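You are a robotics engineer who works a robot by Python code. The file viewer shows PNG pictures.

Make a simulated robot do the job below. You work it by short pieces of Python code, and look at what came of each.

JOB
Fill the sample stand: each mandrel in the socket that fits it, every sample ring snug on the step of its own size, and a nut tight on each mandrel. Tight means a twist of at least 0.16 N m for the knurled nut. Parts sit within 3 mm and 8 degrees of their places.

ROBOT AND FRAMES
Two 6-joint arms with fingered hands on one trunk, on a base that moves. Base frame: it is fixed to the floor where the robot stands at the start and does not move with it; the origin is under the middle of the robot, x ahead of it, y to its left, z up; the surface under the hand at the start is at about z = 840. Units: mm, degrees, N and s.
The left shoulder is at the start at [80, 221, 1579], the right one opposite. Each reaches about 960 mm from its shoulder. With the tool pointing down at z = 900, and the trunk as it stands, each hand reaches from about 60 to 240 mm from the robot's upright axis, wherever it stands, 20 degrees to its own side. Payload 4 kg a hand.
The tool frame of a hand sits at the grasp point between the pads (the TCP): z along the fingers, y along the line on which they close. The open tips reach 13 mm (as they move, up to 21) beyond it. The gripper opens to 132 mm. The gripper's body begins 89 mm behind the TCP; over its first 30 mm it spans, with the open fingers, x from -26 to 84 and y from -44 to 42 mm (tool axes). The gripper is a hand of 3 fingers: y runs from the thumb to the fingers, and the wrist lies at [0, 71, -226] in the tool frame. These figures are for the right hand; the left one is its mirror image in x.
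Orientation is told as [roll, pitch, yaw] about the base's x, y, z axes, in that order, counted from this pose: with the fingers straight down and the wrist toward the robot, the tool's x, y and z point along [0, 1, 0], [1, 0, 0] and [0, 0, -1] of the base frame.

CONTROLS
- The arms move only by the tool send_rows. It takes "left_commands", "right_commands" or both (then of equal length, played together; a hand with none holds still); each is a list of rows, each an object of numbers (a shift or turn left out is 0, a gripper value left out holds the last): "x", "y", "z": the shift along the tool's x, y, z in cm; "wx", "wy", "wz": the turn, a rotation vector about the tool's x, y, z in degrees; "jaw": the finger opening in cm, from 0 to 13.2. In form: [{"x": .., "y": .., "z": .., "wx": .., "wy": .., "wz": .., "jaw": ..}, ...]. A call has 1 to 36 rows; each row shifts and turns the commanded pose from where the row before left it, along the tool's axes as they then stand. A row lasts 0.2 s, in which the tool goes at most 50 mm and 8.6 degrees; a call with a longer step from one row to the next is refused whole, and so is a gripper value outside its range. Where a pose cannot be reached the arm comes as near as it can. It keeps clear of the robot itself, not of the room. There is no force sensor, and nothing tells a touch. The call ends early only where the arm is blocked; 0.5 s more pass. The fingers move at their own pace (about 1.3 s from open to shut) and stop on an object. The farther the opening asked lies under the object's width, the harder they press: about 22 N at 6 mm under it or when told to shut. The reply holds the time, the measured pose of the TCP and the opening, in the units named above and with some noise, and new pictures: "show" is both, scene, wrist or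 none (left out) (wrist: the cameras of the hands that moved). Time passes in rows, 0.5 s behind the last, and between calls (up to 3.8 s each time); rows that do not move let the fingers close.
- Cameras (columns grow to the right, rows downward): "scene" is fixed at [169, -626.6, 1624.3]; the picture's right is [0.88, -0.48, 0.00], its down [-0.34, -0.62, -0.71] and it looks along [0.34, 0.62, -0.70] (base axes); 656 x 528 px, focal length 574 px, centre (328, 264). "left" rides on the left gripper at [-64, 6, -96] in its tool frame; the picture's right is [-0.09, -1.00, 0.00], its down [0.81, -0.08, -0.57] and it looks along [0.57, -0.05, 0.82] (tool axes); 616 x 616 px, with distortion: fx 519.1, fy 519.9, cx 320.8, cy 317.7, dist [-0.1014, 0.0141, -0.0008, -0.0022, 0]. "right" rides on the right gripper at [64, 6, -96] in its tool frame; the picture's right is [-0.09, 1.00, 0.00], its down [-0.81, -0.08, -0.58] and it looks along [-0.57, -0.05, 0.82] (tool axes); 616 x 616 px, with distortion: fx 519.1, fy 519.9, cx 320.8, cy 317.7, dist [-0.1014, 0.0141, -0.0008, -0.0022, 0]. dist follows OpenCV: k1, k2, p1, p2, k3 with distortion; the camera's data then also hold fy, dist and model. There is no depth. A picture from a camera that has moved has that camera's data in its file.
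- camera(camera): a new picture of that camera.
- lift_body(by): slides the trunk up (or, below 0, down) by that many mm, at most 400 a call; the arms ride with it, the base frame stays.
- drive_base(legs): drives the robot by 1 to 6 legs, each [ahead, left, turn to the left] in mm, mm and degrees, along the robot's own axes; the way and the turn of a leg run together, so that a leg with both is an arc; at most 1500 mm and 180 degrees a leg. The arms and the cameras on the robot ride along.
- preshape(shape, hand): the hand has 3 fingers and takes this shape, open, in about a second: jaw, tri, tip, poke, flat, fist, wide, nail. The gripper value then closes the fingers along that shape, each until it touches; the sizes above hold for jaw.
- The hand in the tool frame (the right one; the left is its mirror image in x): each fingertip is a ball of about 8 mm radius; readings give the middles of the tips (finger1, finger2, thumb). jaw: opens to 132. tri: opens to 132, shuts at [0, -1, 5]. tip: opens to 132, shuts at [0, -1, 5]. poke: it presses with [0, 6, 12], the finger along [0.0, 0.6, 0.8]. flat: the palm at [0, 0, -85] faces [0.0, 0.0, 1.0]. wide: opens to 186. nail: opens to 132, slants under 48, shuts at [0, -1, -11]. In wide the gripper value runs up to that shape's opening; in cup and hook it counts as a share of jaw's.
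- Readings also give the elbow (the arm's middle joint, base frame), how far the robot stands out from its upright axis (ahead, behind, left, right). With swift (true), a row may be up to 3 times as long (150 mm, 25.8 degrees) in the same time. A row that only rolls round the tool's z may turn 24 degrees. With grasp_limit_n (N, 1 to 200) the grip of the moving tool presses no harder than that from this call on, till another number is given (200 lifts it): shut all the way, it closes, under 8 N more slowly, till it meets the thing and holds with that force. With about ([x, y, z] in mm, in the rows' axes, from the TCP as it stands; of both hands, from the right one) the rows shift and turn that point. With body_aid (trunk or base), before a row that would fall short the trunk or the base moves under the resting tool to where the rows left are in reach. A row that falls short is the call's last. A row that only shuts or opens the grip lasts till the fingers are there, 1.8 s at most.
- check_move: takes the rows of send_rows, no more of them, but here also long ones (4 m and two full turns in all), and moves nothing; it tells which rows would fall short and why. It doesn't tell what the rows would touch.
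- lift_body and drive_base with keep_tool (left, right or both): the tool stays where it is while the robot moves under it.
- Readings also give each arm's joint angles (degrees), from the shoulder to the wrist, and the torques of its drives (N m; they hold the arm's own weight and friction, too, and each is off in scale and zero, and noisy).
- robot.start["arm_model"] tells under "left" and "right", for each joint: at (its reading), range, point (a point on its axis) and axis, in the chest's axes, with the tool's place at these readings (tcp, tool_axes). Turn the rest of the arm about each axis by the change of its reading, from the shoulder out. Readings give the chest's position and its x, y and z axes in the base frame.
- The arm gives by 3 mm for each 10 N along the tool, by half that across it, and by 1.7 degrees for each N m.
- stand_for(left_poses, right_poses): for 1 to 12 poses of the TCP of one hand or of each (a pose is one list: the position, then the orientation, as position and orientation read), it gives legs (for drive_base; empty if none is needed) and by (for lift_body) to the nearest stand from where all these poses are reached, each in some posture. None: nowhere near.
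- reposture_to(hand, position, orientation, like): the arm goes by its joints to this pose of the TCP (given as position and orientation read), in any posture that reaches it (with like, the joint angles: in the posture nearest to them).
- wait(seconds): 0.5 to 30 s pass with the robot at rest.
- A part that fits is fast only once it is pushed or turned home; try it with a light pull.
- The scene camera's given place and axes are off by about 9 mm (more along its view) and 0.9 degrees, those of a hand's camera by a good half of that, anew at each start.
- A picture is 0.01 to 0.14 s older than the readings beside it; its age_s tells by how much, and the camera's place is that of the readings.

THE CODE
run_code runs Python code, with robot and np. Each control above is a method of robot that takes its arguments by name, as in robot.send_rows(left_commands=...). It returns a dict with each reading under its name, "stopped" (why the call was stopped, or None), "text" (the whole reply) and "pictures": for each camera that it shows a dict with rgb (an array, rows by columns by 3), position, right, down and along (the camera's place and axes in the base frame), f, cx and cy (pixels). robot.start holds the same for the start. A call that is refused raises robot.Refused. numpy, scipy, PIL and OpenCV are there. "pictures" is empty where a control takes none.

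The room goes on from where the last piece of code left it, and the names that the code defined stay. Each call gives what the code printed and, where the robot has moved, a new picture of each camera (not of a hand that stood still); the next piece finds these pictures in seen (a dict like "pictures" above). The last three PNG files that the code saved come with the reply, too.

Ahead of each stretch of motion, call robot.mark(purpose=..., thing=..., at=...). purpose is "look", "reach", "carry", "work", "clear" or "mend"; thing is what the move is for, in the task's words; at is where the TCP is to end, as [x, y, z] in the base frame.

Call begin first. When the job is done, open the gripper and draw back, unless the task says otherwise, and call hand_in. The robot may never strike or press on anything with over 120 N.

Request:
begin()

```text
The code runs in /workdir/runs/start0.
t: 0.0
left_position: [730.7, 222.5, 1119.7]
left_orientation: [0.0, -28.7, 0.0]
left_gripper_width: 131.9
left_shape: jaw
left_fingertips: [[-12.7, 73.5, 4.9], [11.8, 74.2, 5.2], [-0.1, -75.3, 4.0]]
left_joint angles: [0.0, 37.3, 0.0, 67.4, 0.0, -115.8, 0.0]
left_joint torques: [-0.77, 20.42, 0.46, 6.44, -0.31, -0.19, 0.02]
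left_elbow: [339.1, 221.1, 1304.2]
right_position: [678.5, -71.0, 1116.6]
right_orientation: [-0.1, 0.2, -0.1]
right_gripper_width: 132.0
right_shape: jaw
right_fingertips: [[12.0, 74.0, 5.4], [-12.2, 73.9, 5.2], [-0.4, -75.7, 4.2]]
right_joint angles: [-12.7, 66.8, 0.0, 9.2, 8.9, -114.9, 13.6]
right_joint torques: [0.54, 26.39, -0.9, 3.4, 0.2, -0.59, -0.11]
right_elbow: [431.3, -142.4, 1466.6]
trunk travel left (down, up): [-832.0, 8.0]
robot x, y, heading: [-1.6, -6.0, -0.1]
stands out: [812.0, 290.0, 293.0, 306.0]
chest position: [6.1, 0.4, 1578.9]
chest axes: [[1.0, 0.0, -0.004], [0.0, 1.0, -0.0005], [0.004, 0.0005, 1.0]]
at 0 s; pictures: scene, right, left
```

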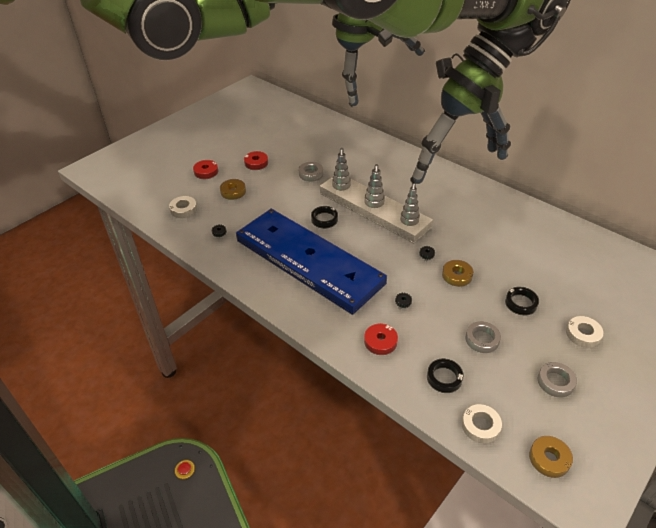

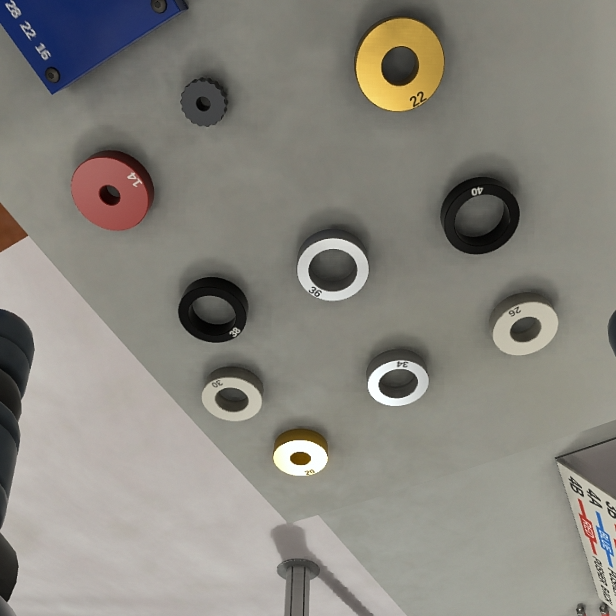

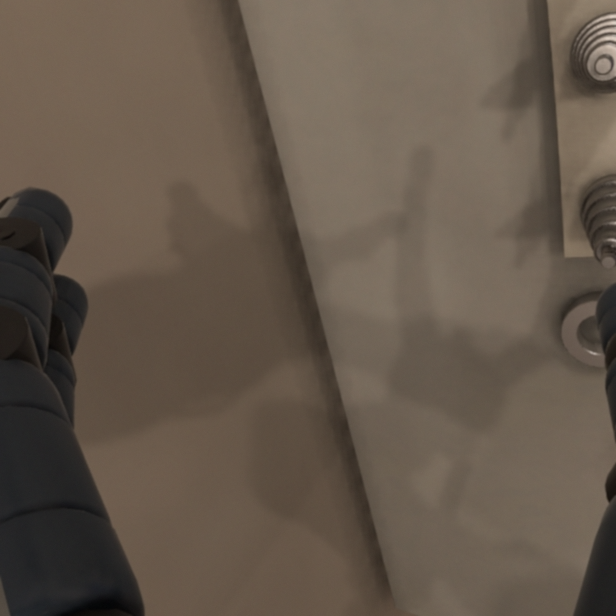

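```python
from PIL import Image
import json, os
st=robot.start
print(st.keys())
for k,v in st.items():
    if k not in('pictures','text'): print(k,v)
P=st['pictures']
for k,v in P.items():
    print(k,{a:(b if a!='rgb' else b.shape) for a,b in v.items()})
def crop(img,box,s,name):
    im=Image.fromarray(img).crop(box); im=im.resize((int(im.width*s),int(im.height*s)),Image.LANCZOS); im.save(name)
crop(P['scene']['rgb'],(220,130,460,330),5,'a.png')
crop(P['scene']['rgb'],(150,130,350,260),6,'b.png')
crop(P['scene']['rgb'],(340,230,630,490),4,'c.png')
print(os.listdir('.'))
```

```text
dict_keys(['stopped', 'text', 't', 'left_position', 'left_orientation', 'left_gripper_width', 'left_shape', 'left_fingertips', 'left_joint angles', 'left_joint torques', 'left_elbow', 'right_position', 'right_orientation', 'right_gripper_width', 'right_shape', 'right_fingertips', 'right_joint angles', 'right_joint torques', 'right_elbow', 'trunk travel left (down, up)', 'robot x, y, heading', 'stands out', 'chest position', 'chest axes', 'pictures', 'arm_model'])
stopped None
t 0.0
left_position [730.7, 222.5, 1119.7]
left_orientation [0.0, -28.7, 0.0]
left_gripper_width 131.9
left_shape jaw
left_fingertips [[-12.7, 73.5, 4.9], [11.8, 74.2, 5.2], [-0.1, -75.3, 4.0]]
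left_joint angles [0.0, 37.3, 0.0, 67.4, 0.0, -115.8, 0.0]
left_joint torques [-0.77, 20.42, 0.46, 6.44, -0.31, -0.19, 0.02]
left_elbow [339.1, 221.1, 1304.2]
right_position [678.5, -71.0, 1116.6]
right_orientation [-0.1, 0.2, -0.1]
right_gripper_width 132.0
right_shape jaw
right_fingertips [[12.0, 74.0, 5.4], [-12.2, 73.9, 5.2], [-0.4, -75.7, 4.2]]
right_joint angles [-12.7, 66.8, 0.0, 9.2, 8.9, -114.9, 13.6]
right_joint torques [0.54, 26.39, -0.9, 3.4, 0.2, -0.59, -0.11]
right_elbow [431.3, -142.4, 1466.6]
trunk travel left (down, up) [-832.0, 8.0]
robot x, y, heading [-1.6, -6.0, -0.1]
stands out [812.0, 290.0, 293.0, 306.0]
chest position [6.1, 0.4, 1578.9]
chest axes [[1.0, 0.0, -0.004], [0.0, 1.0, -0.0005], [0.004, 0.0005, 1.0]]
arm_model {'left': {'at': [0.0, 37.32, 0.0, 67.44, 0.0, -115.81, 0.0], 'range': [[-107.0, 107.0], [-66.0, 124.0], [0.0, 0.0], [2.0, 147.0], [-164.0, 164.0], [-115.0, 115.0], [-172.0, 172.0]], 'point': [[73.3, 220.1, 104.1], [73.7, 220.1, 0.5], [142.3, 220.2, -88.7], [332.3, 220.2, -273.6], [447.9, 220.2, -282.0], [672.5, 220.2, -221.8], [659.4, 220.2, -290.6]], 'axis': [[-0.004, -0.0005, 1.0], [0.0, -1.0, -0.0005], [0.0, 0.0, 0.0], [0.0, -1.0, -0.0005], [-0.966, 0.0001, -0.2586], [0.0, -1.0, -0.0005], [0.1877, -0.0005, 0.9822]], 'slides': [False, False, False, False, False, False, False], 'tcp': [720.8, 220.3, -453.3], 'tool_axes': [[0.0, 1.0, 0.0005], [0.8731, -0.0002, 0.4875], [0.4875, 0.0004, -0.8731]]}, 'right': {'at': [-12.67, 66.78, 0.0, 9.19, 8.9, -114.89, 13.56], 'range': [[-107.0, 107.0], [-66.0, 124.0], [0.0, 0.0], [2.0, 147.0], [-164.0, 164.0], [-115.0, 115.0], [-172.0, 172.0]], 'point': [[73.3, -221.6, 103.9], [73.7, -221.5, 0.3], [174.7, -198.9, -43.6], [425.0, -142.6, -111.2], [519.8, -121.3, -174.1], [740.2, -71.8, -229.6], [695.5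, -71.8, -283.5]], 'axis': [[0.004, 0.0005, -1.0], [0.2193, -0.9757, 0.0004], [0.0, 0.0, 0.0], [0.2193, -0.9757, 0.0004], [0.9475, 0.2129, -0.2385], [0.1807, -0.9721, -0.1499], [-0.638, 0.0001, -0.77]], 'slides': [False, False, False, False, False, False, False], 'tcp': [670.9, -71.8, -455.6], 'tool_axes': [[-0.0001, 1.0, 0.0003], [1.0, 0.0001, 0.0062], [0.0062, 0.0003, -1.0]]}}
scene {'position': array([ 169. , -626.6, 1624.3]), 'right': array([ 0.876 , -0.4823,  0.    ]), 'down': array([-0.3391, -0.6158, -0.7112]), 'along': array([ 0.343,  0.623, -0.703]), 'f': 573.6, 'cx': 328.0, 'cy': 264.0, 'age_s': 0.071, 'rgb': (528, 656, 3)}
right {'position': array([ 686.2,   -7. , 1214.4]), 'right': array([ 0.9957, -0.0922, -0.0017]), 'down': array([-0.0743, -0.8139,  0.5762]), 'along': array([-0.0545, -0.5736, -0.8173]), 'f': 519.1, 'cx': 320.8, 'cy': 317.7, 'fy': 519.9, 'dist': array([-0.1014,  0.0141, -0.0008, -0.0022,  0.    ]), 'model': 'radial', 'age_s': 0.043, 'rgb': (616, 616, 3)}
left {'position': array([ 688.3,  157.6, 1206.9]), 'right': array([-0.8728, -0.0931, -0.4792]), 'down': array([-0.3433,  0.8149,  0.4669]), 'along': array([ 0.347 ,  0.572 , -0.7433]), 'f': 519.1, 'cx': 320.8, 'cy': 317.7, 'fy': 519.9, 'dist': array([-0.1014,  0.0141, -0.0008, -0.0022,  0.    ]), 'model': 'radial', 'age_s': 0.024, 'rgb': (616, 616, 3)}
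['now.json', '.link', '.new', 'a.png', '.mark', 'c.png', '.shown', 'printed.txt', 'pics', 'b.png']
at 0 s; pictures: a.png, b.png, c.png
```

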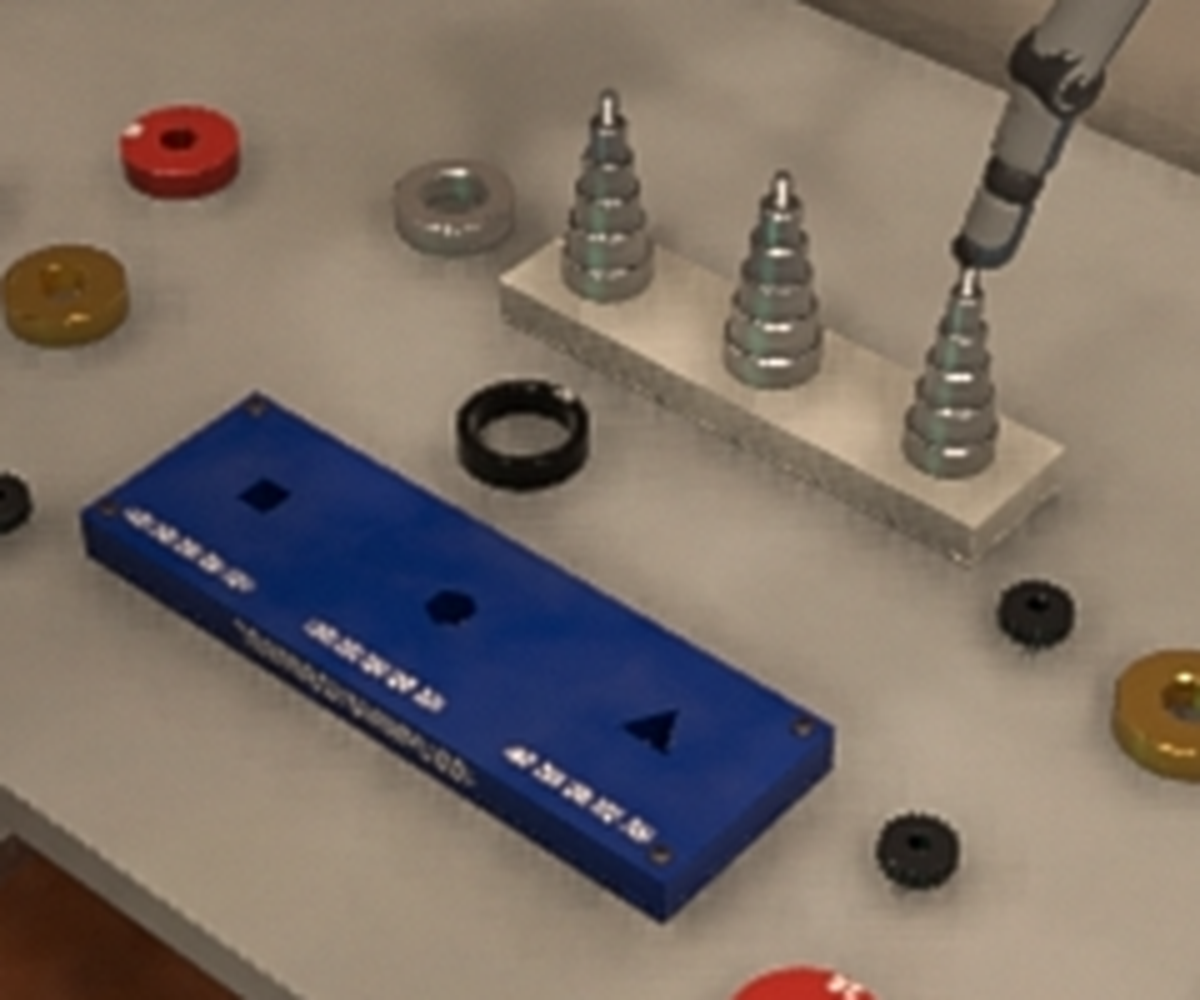

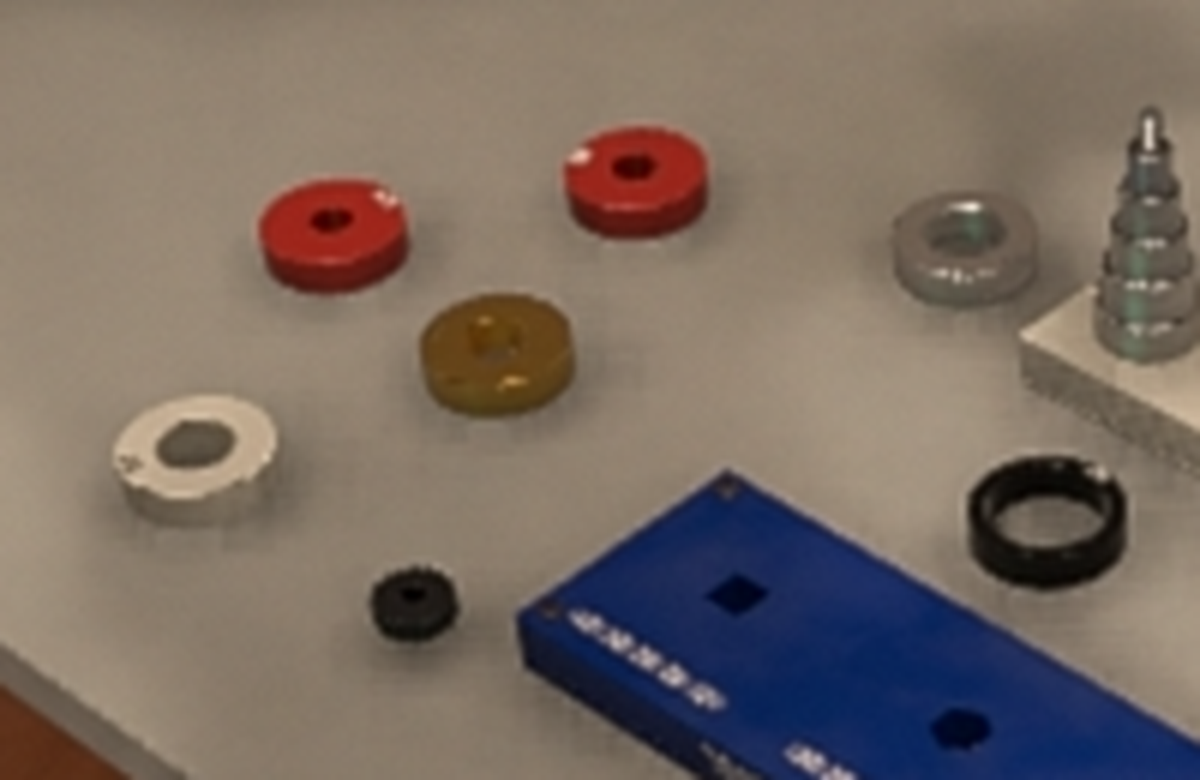

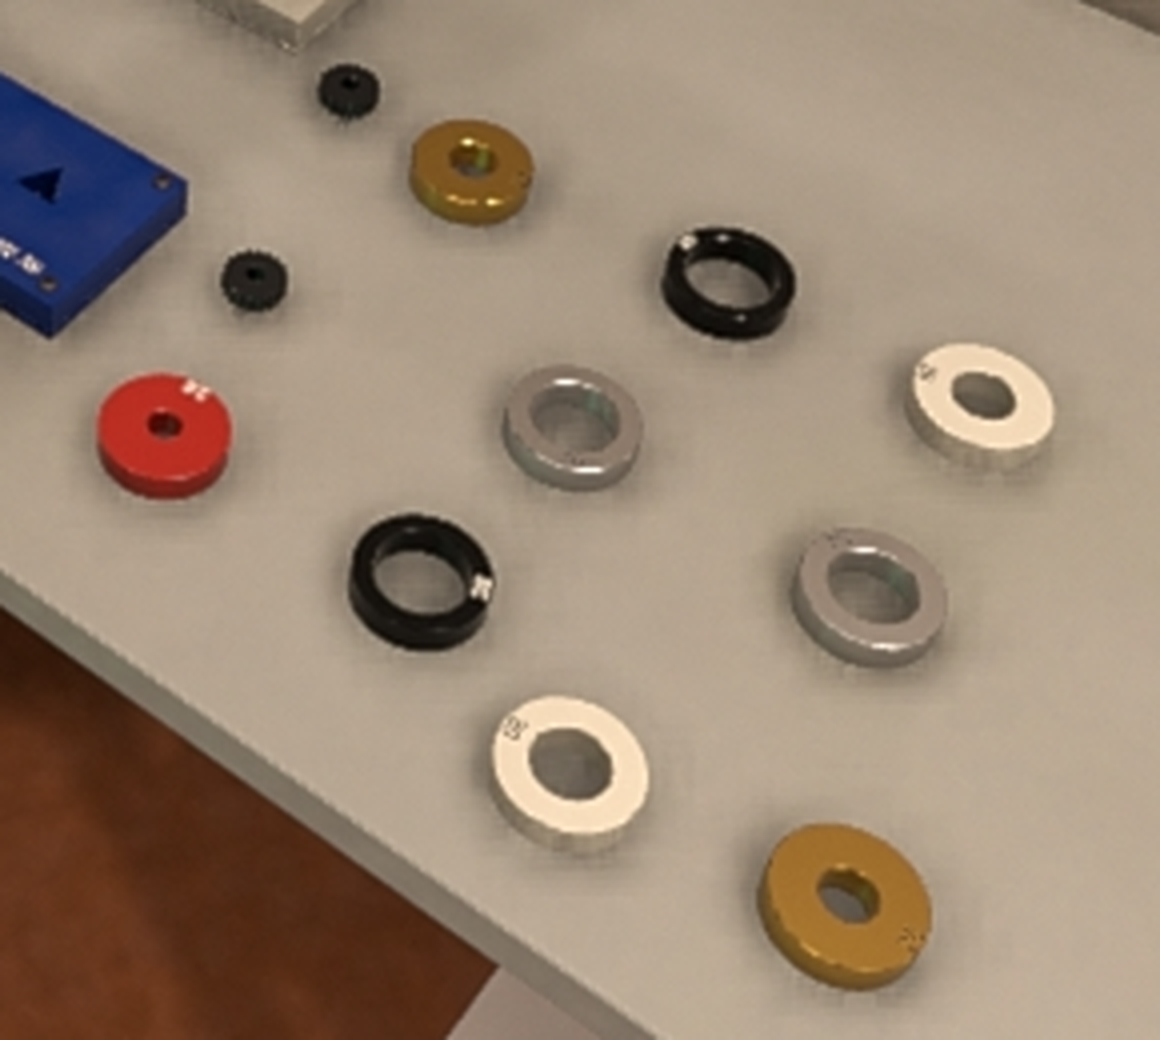

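```python
import time, cv2
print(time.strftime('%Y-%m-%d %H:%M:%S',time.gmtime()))
from scipy.spatial.transform import Rotation as Rot
def avg(cam,n=6):
    ims=[]
    for i in range(n):
        r=robot.camera(camera=cam); p=r['pictures'][cam]; ims.append(p['rgb'].astype(float))
    p=dict(p); p['rgb']=np.clip(np.mean(ims,0),0,255).astype(np.uint8); p['all']=ims
    return p,r
def ray(p,uv):
    uv=np.array(uv,float).reshape(-1,2)
    if 'dist' in p:
        K=np.array([[p['f'],0,p['cx']],[0,p['fy'],p['cy']],[0,0,1]])
        n=cv2.undistortPointsIter(uv.reshape(-1,1,2),K,np.array(p['dist']),None,None,(3,50,1e-9)).reshape(-1,2)
    else: n=(uv-[p['cx'],p['cy']])/p['f']
    d=n[:,:1]*p['right']+n[:,1:]*p['down']+p['along']
    return d
def onz(p,uv,z):
    d=ray(p,uv); t=(z-p['position'][2])/d[:,2]
    return np.squeeze(p['position']+d*t[:,None])
def proj(p,X):
    X=np.array(X,float).reshape(-1,3)-p['position']
    x=X@p['right']/(X@p['along']); y=X@p['down']/(X@p['along'])
    if 'dist' in p:
        k1,k2,p1,p2,k3=p['dist']; r2=x*x+y*y; f=1+k1*r2+k2*r2*r2
        x,y=x*f+2*p1*x*y+p2*(r2+2*x*x), y*f+p1*(r2+2*y*y)+2*p2*x*y
    return np.squeeze(np.c_[x*p['f']+p['cx'],y*p.get('fy',p['f'])+p['cy']])
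S0,r=avg('scene',10)
print(r['t'],r['text'][:200])
R0,r=avg('right',4)
L0,r=avg('left',4)
print(r['t'])
crop(S0['rgb'],(230,195,395,320),7,'a.png')
crop(S0['rgb'],(300,135,445,250),8,'b.png')
crop(R0['rgb'],(0,0,616,616),2,'c.png')
```

```text
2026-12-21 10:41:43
Traceback (most recent call last):
  File "code2", line 30, in <module>
    print(r['t'],r['text'][:200])
          ~^^^^^
KeyError: 't'
at 0 s; pictures: none, as the robot has not moved
```

```python
print(r.keys(), r['text'])
R0,r=avg('right',4)
L0,r=avg('left',4)
crop(S0['rgb'],(230,195,395,320),7,'a.png')
crop(S0['rgb'],(300,135,445,250),8,'b.png')
crop(R0['rgb'],(0,0,616,616),2,'c.png')
```

```text
dict_keys(['stopped', 'text', 'taken', 'pictures']) taken
at 0 s; pictures: a.png, b.png, c.png
```

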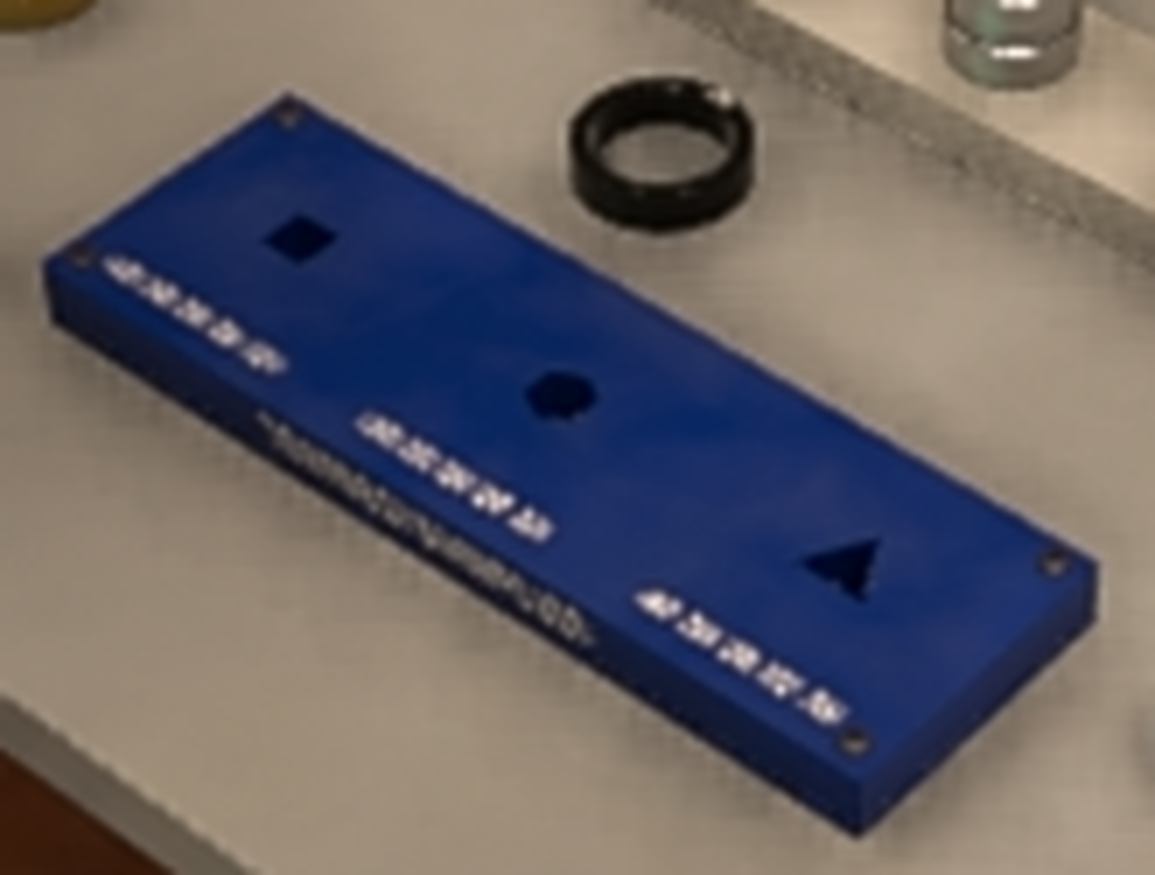

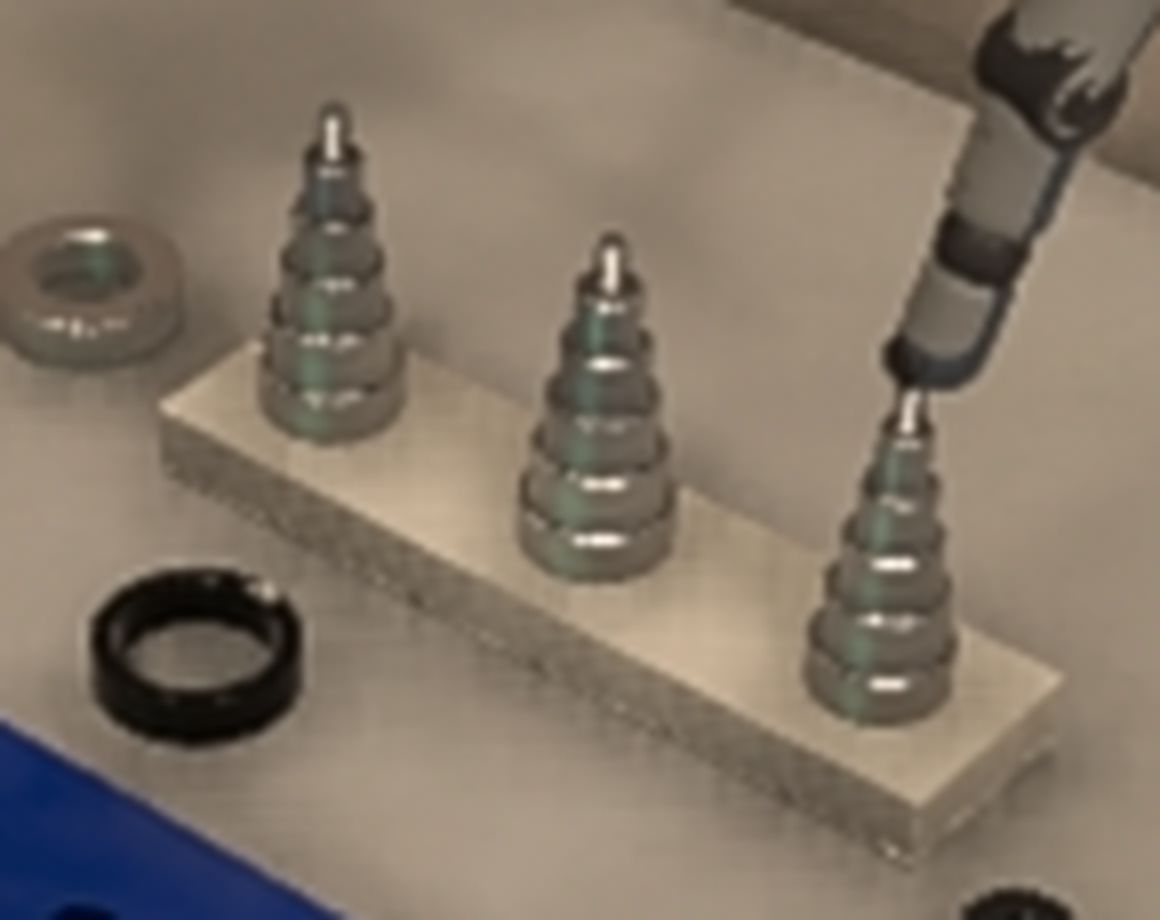

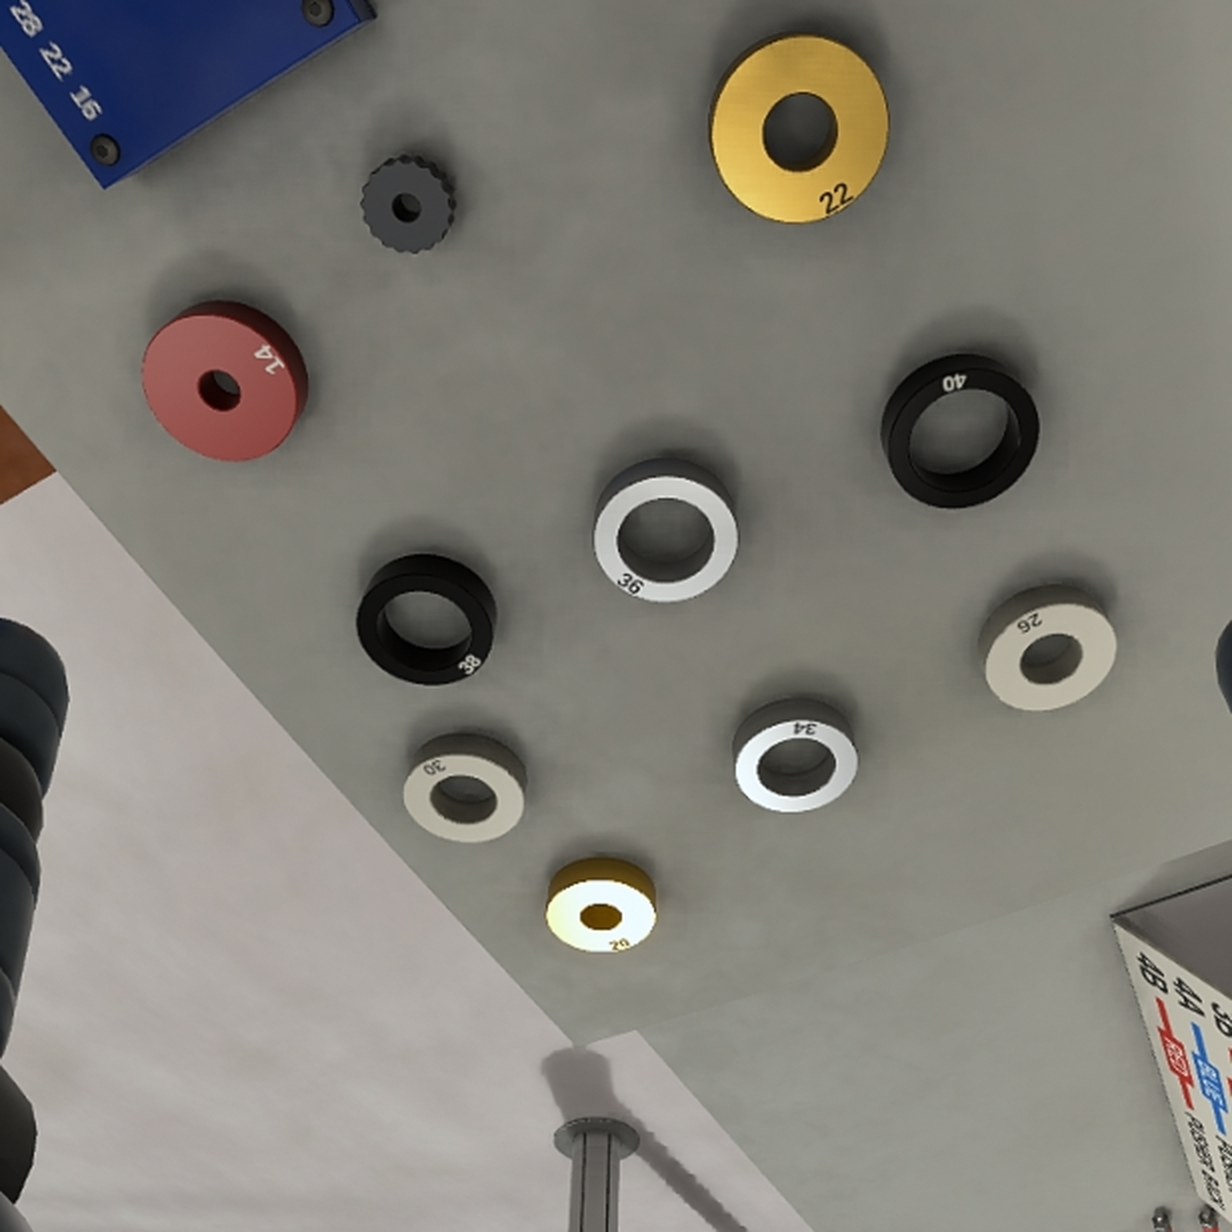

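```python
def tri(obs):
    A=np.zeros((3,3));b=np.zeros(3);L=[]
    for p,uv in obs:
        d=ray(p,uv)[0]; d/=np.linalg.norm(d); M=np.eye(3)-np.outer(d,d); A+=M;b+=M@p['position'];L.append((M,p['position']))
    X=np.linalg.solve(A,b)
    return X,[round(float(np.linalg.norm(M@(X-c))),1) for M,c in L]
np.set_printoptions(precision=1,suppress=True,linewidth=160)
def cs(u,v): return (340+(u+.5)/4-.5,230+(v+.5)/4-.5)
def cr(u,v): return ((u+.5)/2-.5,(v+.5)/2-.5)
pairs={'14':((165,425),(219,388)),'22':((472,160),(800,131)),'40':((730,275),(957,437)),'36':((573,417),(666,539)),'38':((420,571),(425,626)),'26':((983,395),(1050,658)),'34':((872,587),(796,766)),'30':((571,764),(464,798)),'20':((847,895),(601,916)),'nut':((254,274),(406,207))}
for k,(a,b) in pairs.items():
    print(k,*tri([(S0,cs(*a)),(R0,cr(*b))]),onz(S0,cs(*a),855),onz(R0,cr(*b),855))
def ca(u,v): return (230+(u+.5)/7-.5,195+(v+.5)/7-.5)
for k,uv in dict(sq=(299,237),hx=(560,393),tr=(850,566),c1=(289,92),c2=(43,265),c3=(862,775),c4=(1100,563)).items(): print(k,onz(S0,ca(*uv),862))
def cb(u,v): return (300+(u+.5)/8-.5,135+(v+.5)/8-.5)
for k,uv in dict(m1=(332,390),m2=(596,530),m3=(878,672),c1=(160,405),c2=(920,805),c3=(1063,678)).items(): print(k,onz(S0,cb(*uv),865))
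for k,uv in dict(r1=(205.5,166.5),r2=(255.5,157.5),br=(232.5,186.5),wh=(182.5,204),st=(311,168.5),bk=(324.5,214),n1=(219,229),n2=(427,250.5)).items(): print(k,onz(S0,uv,855))
print(onz(S0,[(59,171),(252,75),(355,384),(536,519)],840))
```

```text
14 [ 528.6 -137.4  863.3] [10.0, 10.0] [ 539.3 -139.7  855. ] [ 517.1 -133.7  855. ]
22 [740.1 -72.6 856.6] [10.9, 10.9] [751.6 -76.2 855. ] [731.3 -66.3 855. ]
40 [ 799.4 -186.6  851.4] [9.8, 9.8] [ 807.8 -190.3  855. ] [ 789.3 -178.7  855. ]
36 [ 683.  -217.7  857.5] [8.7, 8.7] [ 693.4 -219.6  855. ] [ 676.  -213.2  855. ]
38 [ 579.1 -248.8  859.3] [8.5, 8.5] [ 588.9 -251.2  855. ] [ 571.4 -245.8  855. ]
26 [ 847.1 -293.9  853.5] [7.3, 7.3] [ 855.  -294.9  855. ] [ 839.  -287.3  855. ]
34 [ 732.6 -343.3  857. ] [6.8, 6.8] [ 741.9 -344.1  855. ] [ 727.  -339.7  855. ]
30 [ 575.9 -346.5  860.5] [7.5, 7.5] [ 585.9 -347.9  855. ] [ 568.7 -345.9  855. ]
20 [ 629.2 -435.8  860.4] [5.6, 5.6] [ 638.4 -436.4  855. ] [ 624.1 -437.2  855. ]
nut [609.4 -83.7 861.5] [10.5, 10.5] [620.6 -86.6 855. ] [600.1 -78.1 855. ]
sq [491.7 192.6 862. ]
hx [527.3  98.2 862. ]
tr [563.7   2.  862. ]
c1 [516.9 254.  862. ]
c2 [422.5 216.8 862. ]
c3 [529.2 -62.7 862. ]
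c4 [622.3 -29.  862. ]
m1 [686.1 253.2 865. ]
m2 [716.9 166.1 865. ]
m3 [749.1  81.9 865. ]
c1 [641.6 270.  865. ]
c2 [729.1  34.7 865. ]
c3 [789.2  57.2 865. ]
r1 [451.2 471.2 855. ]
r2 [566.8 449.  855. ]
br [477.  370.3 855. ]
wh [360.2 364.4 855. ]
st [660.5 347.  855. ]
bk [609.7 189.  855. ]
n1 [399.  250.7 855. ]
n2 [731.9  -5.3 855. ]
[[ 151.9  639.9  840. ]
 [ 735.8  862.5  840. ]
 [ 457.5 -192.5  840. ]
 [ 561.4 -492.4  840. ]]
at 0 s; pictures: none, as the robot has not moved
```

```python
from scipy.optimize import least_squares
AM=st['arm_model']
R00=np.array([[0,1,0],[1,0,0],[0,0,-1.]]).T
def Rof(o): return Rot.from_euler('xyz',o,degrees=True).as_matrix()@R00
def oof(R): return Rot.from_matrix(R@R00.T).as_euler('xyz',degrees=True)
print(Rof(st['left_orientation']).T, AM['left']['tool_axes'])
IDX=[0,1,3,4,5,6]
def rod(a,t):
    K=np.array([[0,-a[2],a[1]],[a[2],0,-a[0]],[-a[1],a[0],0]]); return np.eye(3)+np.sin(t)*K+(1-np.cos(t))*K@K
def fk(h,q,full=False):
    m=AM[h]; R=np.eye(3); t=np.zeros(3); pts=[];axs=[]
    for i in IDX:
        a=np.array(m['axis'][i]); a=a/np.linalg.norm(a); p=np.array(m['point'][i])
        pts.append(R@p+t); axs.append(R@a)
        Ri=rod(a,np.radians(q[i]-m['at'][i])); t=R@(p-Ri@p)+t; R=R@Ri
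    P=R@np.array(m['tcp'])+t; RR=R@np.array(m['tool_axes']).T
    return (P,RR,pts,axs) if full else (P,RR)
def ik(h,P,R,q0,it=40):
    q=np.array(q0,float); rg=np.array(AM[h]['range'])
    for k in range(it):
        p,r,pts,axs=fk(h,q,True)
        e=np.r_[P-p,200*Rot.from_matrix(R@r.T).as_rotvec()]
        if np.linalg.norm(e)<0.05: break
        J=np.array([np.r_[np.cross(a,p-c),200*a] for a,c in zip(axs,pts)]).T
        dq=np.linalg.solve(J.T@J+25*np.eye(6),J.T@e); s=np.abs(dq).max()
        if s>.4: dq*=.4/s
        q[IDX]+=np.degrees(dq); q=np.clip(q,rg[:,0],rg[:,1])
    return q,np.linalg.norm(e)
def marg(h,q):
    rg=np.array(AM[h]['range']); return min(np.minimum(q-rg[:,0],rg[:,1]-q)[IDX])
def tochest(P,R,base,zc):
    Rb=Rot.from_euler('z',base[2],degrees=True).as_matrix()
    return Rb.T@(np.array(P)-np.array([base[0],base[1],zc]))-np.array([7.7,6.4,0]),Rb.T@R
def sweep(h,P,base,zc,show=True):
    out={}
    rng=np.random.default_rng(0)
    for yaw in range(-180,180,20):
        p,R=tochest(P,Rof([0,0,yaw]),base,zc); sols=[]
        for s5,s6,s7 in [(0,-90,0),(60,-70,60),(-60,-70,-60),(0,-40,150),(0,-40,-150),(150,60,0),(-150,60,0)]:
            q,e=ik(h,p,R,[0,50,0,50,s5,s6,s7])
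            if e<.5 and not any(np.abs(q-s).max()<2 for s in sols): sols.append(q)
        out[yaw]=sols
        if show: print(yaw,[np.round(s[IDX]).astype(int).tolist() for s in sols])
    return out
for zc in (1400,1280):
    print(zc); sweep('right',[520,100,890],(0,-6,0),zc)
```

```text
[[ 0.   1.   0. ]
 [ 0.9  0.   0.5]
 [ 0.5  0.  -0.9]] [[0.0, 1.0, 0.0005], [0.8731, -0.0002, 0.4875], [0.4875, 0.0004, -0.8731]]
1400
-180 [[-41, 17, 89, -26, -76, -139], [-41, 17, 89, 154, 76, 41]]
-160 [[-39, 16, 92, -13, -69, -161]]
-140 []
-120 [[-33, 16, 91, 18, -71, 153], [-33, 16, 91, -162, 71, -27]]
-100 [[-31, 18, 87, 30, -79, 132], [-31, 18, 87, -150, 79, -48]]
-80 [[-29, 22, 82, 37, -89, 114], [-29, 22, 82, -143, 89, -66]]
-60 [[-29, 26, 76, 41, -100, 97], [-29, 26, 76, -139, 100, -83]]
-40 [[-29, 30, 70, 40, -111, 80], [-29, 30, 70, -140, 111, -100]]
-20 []
0 []
20 []
40 []
60 []
80 []
100 []
120 [[-44, 28, 72, -41, -107, -87], [-44, 28, 72, 139, 107, 93]]
140 [[-44, 24, 79, -40, -96, -103], [-44, 24, 79, 140, 96, 77]]
160 [[-43, 20, 85, -35, -85, -120], [-43, 20, 85, 145, 85, 60]]
1280
-180 [[-41, 24, 101, -25, -92, -147], [-41, 24, 101, 155, 92, 33]]
-160 [[-39, 22, 104, -12, -87, -165]]
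-140 []
-120 [[-33, 22, 103, 17, -89, 158], [-33, 22, 103, -163, 89, -22]]
-100 [[-31, 24, 100, 29, -95, 141], [-31, 24, 100, -151, 95, -39]]
-80 [[-29, 27, 95, 39, -103, 125], [-29, 27, 95, -141, 103, -55]]
-60 [[-29, 31, 89, 44, -113, 109], [-29, 31, 89, -136, 113, -71]]
-40 []
-20 []
0 []
20 []
40 []
60 []
80 []
100 []
120 []
140 [[-44, 29, 91, -42, -109, -115], [-44, 29, 91, 138, 109, 65]]
160 [[-43, 26, 97, -35, -100, -131], [-43, 26, 97, 145, 100, 49]]
at 0 s; pictures: none, as the robot has not moved
```

```python
PSI=20.3
U=np.array([np.cos(np.radians(PSI)),np.sin(np.radians(PSI)),0]);V=np.array([-U[1],U[0],0])
def T(u,v,z): return u*U+v*V+np.array([0,0,z])
def uv(P): return np.array([P[0]*U[0]+P[1]*U[1],P[0]*V[0]+P[1]*V[1],P[2]])
rough={'sq':(478,197),'hx':(513,103),'tr':(550,7),'m1':(672,258),'m2':(703,171),'m3':(735,87),
'14':(520,-135),'22':(733,-68),'40':(792,-182),'36':(678,-215),'38':(573,-247),'26':(841,-290),'34':(728,-341),'30':(570,-346),'20':(625,-437),
'r1':(437,476),'r2':(553,454),'24':(463,375),'28':(346,369),'32':(646,352),'42':(596,194),'n1':(385,256),'n2':(718,0),'n3':(603,-80)}
def yawrange(h,P,base,zc,step=15):
    sg=-1 if h=='right' else 1
    p,R=tochest(P,Rof([0,0,base[2]+sg*90]),base,zc)
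    q,e=ik(h,p,R,[0,40,0,70,-sg*40,-80,-sg*100] if h=='right' else [0,40,0,70,-40,-80,-100],80)
    if e>.5:
        q,e=ik(h,p,R,[0,40,0,70,40,-80,100],80)
        if e>.5: return None
    res=[]
    for d in (-1,1):
        qq=q.copy(); y=sg*90
        while abs(y-sg*90)<330:
            p,R=tochest(P,Rof([0,0,base[2]+y+d*step]),base,zc); q2,e=ik(h,p,R,qq,25)
            if e>.5: break
            qq=q2;y+=d*step
        res.append(y)
    return res,np.round(q[IDX]).astype(int).tolist()
for (bu,bv,zc) in [(120,-130,1500),(120,-130,1440),(160,-130,1500),(160,-130,1560)]:
    b=T(bu,bv,0); base=(b[0],b[1],PSI); print('---',bu,bv,zc)
    for h,ks in (('right',['sq','hx','tr','m1','m3','14','26','20','30']),('left',['sq','hx','tr','m1','r1','r2','28','32'])):
        for k in ks:
            zs=(885,1010) if k in('sq','hx','tr') else ((930,) if k[0]=='m' else (860,))
            print(h,k,[yawrange(h,[*rough[k],z],base,zc) for z in zs])
```

```text
--- 120 -130 1500
right sq [([-120, 0], [-43, 7, 85, 31, -66, 127]), ([-120, -45], [-43, 10, 103, 28, -84, 137])]
right hx [([-120, -30], [-32, -2, 96, 35, -74, 118]), ([-120, -60], [-32, 1, 114, 33, -91, 129])]
right tr [([-135, -45], [-16, -8, 102, 39, -83, 105]), ([-135, -75], [-16, -5, 120, 39, -100, 118])]
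right m1 [([-135, -60], [-29, 36, 49, 37, -68, 110])]
right m3 [([-150, -30], [-11, 23, 70, 39, -86, 101])]
right 14 [([-165, -60], [8, -21, 109, 40, -93, 83])]
right 26 [([-195, -75], [31, 35, 39, 34, -96, 56])]
right 20 [None]
right 30 [None]
left sq [([60, 150], [-1, -10, 104, 40, -92, 94]), ([90, 150], [-1, -8, 123, 43, -108, 108])]
left hx [([45, 135], [-19, -8, 102, 38, -81, 107]), ([75, 135], [-19, -5, 120, 38, -98, 120])]
left tr [([30, 120], [-34, 0, 94, 34, -72, 119]), ([60, 120], [-34, 2, 112, 32, -90, 131])]
left m1 [([45, 150], [-2, 22, 73, 40, -92, 94])]
left r1 [([90, 195], [36, 13, 74, 33, -109, 59])]
left r2 [([-150, 180], [24, 23, 58, 36, -98, 66])]
left 28 [([90, 195], [39, -9, 99, 33, -114, 58])]
left 32 [([30, 165], [9, 26, 53, 39, -88, 77])]
--- 120 -130 1440
right sq [([-120, -30], [-43, 8, 95, 29, -75, 132]), ([-120, -45], [-43, 13, 109, 28, -92, 142])]
right hx [([-120, -45], [-32, -2, 105, 34, -82, 123]), ([-120, -75], [-32, 4, 120, 34, -100, 135])]
right tr [([-135, -60], [-16, -8, 112, 38, -91, 111]), ([-135, -90], [-16, -1, 127, 41, -108, 125])]
right m1 [([-135, -30], [-29, 35, 61, 35, -77, 117])]
right m3 [([-150, -60], [-11, 24, 80, 39, -93, 107])]
right 14 [([-165, -75], [8, -22, 119, 40, -101, 89])]
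right 26 [([-195, -75], [31, 31, 56, 35, -107, 64])]
right 20 [None]
right 30 [None]
left sq [([75, 150], [-1, -10, 114, 41, -100, 100]), None]
left hx [([60, 135], [-19, -7, 111, 38, -89, 113]), ([75, 135], [-19, -1, 127, 39, -106, 127])]
left tr [([45, 120], [-34, 0, 104, 33, -81, 125]), ([60, 120], [-34, 6, 119, 33, -98, 136])]
left m1 [([75, 150], [-2, 22, 82, 41, -100, 101])]
left r1 [None]
left r2 [([75, 180], [24, 22, 71, 38, -107, 73])]
left 28 [None]
left 32 [([60, 165], [9, 24, 67, 40, -97, 84])]
--- 160 -130 1500
right sq [([-120, 0], [-47, 3, 90, 29, -65, 131]), ([-105, -45], [-47, 5, 108, 26, -83, 141])]
right hx [([-120, -30], [-35, -7, 101, 34, -72, 121]), ([-120, -60], [-35, -4, 119, 32, -90, 132])]
right tr [([-135, -45], [-18, -14, 107, 38, -81, 106]), ([-135, -75], [-18, -11, 126, 38, -98, 120])]
right m1 [([-135, -30], [-31, 29, 62, 36, -71, 115])]
right m3 [([-150, -45], [-12, 17, 80, 39, -88, 104])]
right 14 [([-165, -60], [9, -27, 113, 39, -93, 80])]
right 26 [([-195, 135], [33, 26, 53, 33, -102, 58])]
right 20 [None]
right 30 [None]
left sq [([60, 150], [-1, -16, 109, 40, -91, 93]), ([90, 150], [-1, -14, 128, 42, -108, 108])]
left hx [([45, 135], [-21, -13, 107, 38, -79, 109]), ([60, 135], [-21, -11, 125, 37, -96, 122])]
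left tr [([15, 120], [-37, -5, 99, 33, -71, 123]), ([45, 120], [-37, -3, 118, 31, -88, 134])]
left m1 [([60, 150], [-2, 15, 82, 40, -94, 96])]
left r1 [([90, 195], [39, 7, 81, 33, -112, 57])]
left r2 [([60, 180], [26, 17, 68, 36, -102, 67])]
left 28 [None]
left 32 [([30, 165], [9, 19, 65, 39, -92, 79])]
--- 160 -130 1560
right sq [([-120, 225], [-47, 4, 79, 32, -56, 125]), ([-120, -30], [-47, 3, 101, 27, -74, 137])]
right hx [([-120, 0], [-35, -6, 90, 36, -63, 115]), ([-120, -45], [-35, -7, 111, 32, -81, 127])]
right tr [([-135, -15], [-18, -13, 96, 40, -74, 100]), ([-135, -60], [-18, -14, 118, 38, -90, 113])]
right m1 [([-135, -60], [-31, 31, 47, 39, -62, 107])]
right m3 [([-150, 180], [-12, 17, 69, 40, -80, 97])]
right 14 [([-165, -30], [9, -25, 101, 39, -85, 74])]
right 26 [([-195, -90], [33, 34, 29, 32, -88, 49])]
right 20 [([-225, -90], [62, 5, 73, 19, -114, 31])]
right 30 [([-210, -90], [55, -10, 90, 23, -112, 37])]
left sq [([45, 150], [-1, -15, 98, 40, -84, 87]), ([75, 150], [-1, -16, 120, 41, -100, 100])]
left hx [([15, 135], [-21, -12, 96, 39, -72, 103]), ([60, 135], [-21, -13, 117, 37, -88, 116])]
left tr [([0, 120], [-37, -4, 88, 35, -62, 117]), ([45, 120], [-37, -5, 110, 31, -80, 129])]
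left m1 [([30, 150], [-2, 16, 71, 40, -87, 90])]
left r1 [([45, 195], [39, 10, 67, 31, -103, 51])]
left r2 [([-150, 180], [26, 20, 53, 35, -92, 60])]
left 28 [([75, 195], [44, -12, 91, 29, -107, 48])]
left 32 [([45, 165], [9, 23, 49, 40, -82, 71])]
at 0 s; pictures: none, as the robot has not moved
```

```python
for (bu,bv,zc) in [(190,-140,1579),(240,-140,1579)]:
    b=T(bu,bv,0); base=(b[0],b[1],PSI); print('---',bu,bv,zc)
    for h,ks in (('right',['sq','hx','tr','m1','m2','m3','14','26','20','30','40','n2']),('left',['sq','hx','tr','m1','m2','m3','r1','r2','28','32','n1'])):
        for k in ks:
            zs=(885,975,1010) if k in('sq','hx','tr') else ((930,) if k[0]=='m' else (860,))
            print(h,k,[yawrange(h,[*rough[k],z],base,zc) for z in zs])
crop(L0['rgb'],(416,0,616,400),3,'a.png')
crop(S0['rgb'],(0,0,656,528),2,'b.png')
```

```text
--- 190 -140 1579
right sq [([-105, 225], [-51, 3, 77, 31, -51, 128]), ([-105, -15], [-51, 1, 94, 27, -65, 136]), ([-105, -15], [-51, 1, 100, 26, -70, 139])]
right hx [([-120, 15], [-40, -8, 89, 36, -58, 117]), ([-120, -30], [-40, -10, 106, 32, -71, 126]), ([-120, -30], [-40, -10, 111, 31, -76, 129])]
right tr [([-135, -15], [-22, -16, 95, 40, -68, 101]), ([-135, -45], [-22, -18, 112, 37, -80, 110]), ([-135, -45], [-22, -18, 118, 37, -84, 114])]
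right m1 [([-135, -60], [-33, 28, 49, 39, -59, 108])]
right m2 [([-135, -15], [-24, 18, 64, 39, -69, 104])]
right m3 [([-150, 195], [-14, 13, 71, 40, -77, 97])]
right 14 [([-150, 0], [8, -28, 99, 40, -81, 72])]
right 26 [([-195, -75], [34, 28, 37, 32, -90, 49])]
right 20 [([-225, -75], [65, 3, 73, 17, -112, 26])]
right 30 [([-225, -75], [59, -13, 89, 20, -111, 32])]
right 40 [([-180, 150], [22, 13, 59, 37, -90, 63])]
right n2 [([-150, 180], [-5, 7, 68, 41, -75, 84])]
left sq [([30, 150], [1, -19, 98, 40, -82, 82]), ([60, 150], [1, -21, 115, 40, -93, 92]), ([75, 150], [1, -21, 121, 40, -98, 96])]
left hx [([15, 135], [-22, -16, 96, 40, -68, 100]), ([45, 135], [-22, -18, 113, 37, -80, 110]), ([45, 135], [-22, -18, 118, 37, -85, 113])]
left tr [([-15, 120], [-39, -8, 89, 36, -58, 116]), ([30, 120], [-39, -10, 106, 32, -71, 125]), ([30, 120], [-39, -10, 111, 31, -76, 129])]
left m1 [([30, 165], [-1, 11, 74, 40, -86, 88])]
left m2 [([0, 150], [-13, 13, 72, 40, -78, 97])]
left m3 [([0, 135], [-23, 18, 65, 39, -70, 104])]
left r1 [([-135, 210], [43, 8, 66, 29, -102, 46])]
left r2 [([-150, 195], [28, 17, 53, 34, -92, 56])]
left 28 [([60, 210], [50, -13, 89, 26, -107, 41])]
left 32 [([15, 165], [11, 18, 52, 40, -82, 69])]
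left n1 [([15, 180], [27, -24, 97, 35, -93, 59])]
--- 240 -140 1579
right sq [([-105, 225], [-57, -1, 82, 28, -49, 135]), ([-105, 0], [-57, -3, 99, 23, -63, 143]), ([-105, -15], [-57, -3, 105, 22, -68, 145])]
right hx [([-120, 15], [-46, -13, 94, 33, -54, 123]), ([-120, -15], [-46, -15, 110, 29, -67, 132]), ([-105, -30], [-46, -15, 116, 28, -72, 134])]
right tr [([-135, 0], [-27, -22, 100, 40, -64, 104]), ([-120, -30], [-27, -25, 117, 36, -75, 113]), ([-120, -45], [-27, -25, 123, 36, -80, 117])]
right m1 [([-120, -15], [-36, 19, 63, 36, -61, 115])]
right m2 [([-135, 195], [-27, 10, 75, 38, -70, 109])]
right m3 [([-150, -30], [-16, 5, 82, 39, -78, 100])]
right 14 [([-150, 195], [11, -35, 103, 40, -80, 68])]
right 26 [([-195, 135], [37, 18, 53, 31, -97, 49])]
right 20 [([-240, -90], [72, 0, 76, 12, -114, 19])]
right 30 [([-225, -75], [69, -16, 91, 14, -113, 22])]
right 40 [([-180, 150], [24, 5, 70, 36, -94, 62])]
right n2 [([-150, 180], [-6, -1, 77, 41, -76, 85])]
left sq [([30, 150], [1, -26, 103, 41, -81, 81]), ([60, 150], [1, -29, 120, 40, -91, 90]), ([60, 150], [1, -29, 126, 40, -96, 94])]
left hx [([0, 135], [-27, -23, 101, 40, -64, 103]), ([30, 120], [-27, -25, 118, 37, -75, 113]), ([45, 120], [-27, -25, 123, 36, -80, 116])]
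left tr [([-15, 120], [-46, -14, 94, 34, -54, 122]), ([15, 120], [-46, -16, 111, 29, -67, 131]), ([30, 120], [-46, -15, 116, 28, -72, 134])]
left m1 [([45, 150], [-1, 3, 85, 40, -88, 89])]
left m2 [([30, 150], [-14, 5, 83, 40, -79, 99])]
left m3 [([-15, 135], [-26, 10, 76, 38, -71, 108])]
left r1 [([-135, 210], [48, 2, 73, 26, -106, 42])]
left r2 [([-150, 195], [32, 9, 65, 33, -97, 56])]
left 28 [([60, 210], [58, -17, 92, 21, -109, 33])]
left 32 [([-165, 165], [13, 9, 65, 39, -86, 70])]
left n1 [([-165, 180], [36, -30, 100, 32, -96, 50])]
at 0 s; pictures: a.png, b.png
```

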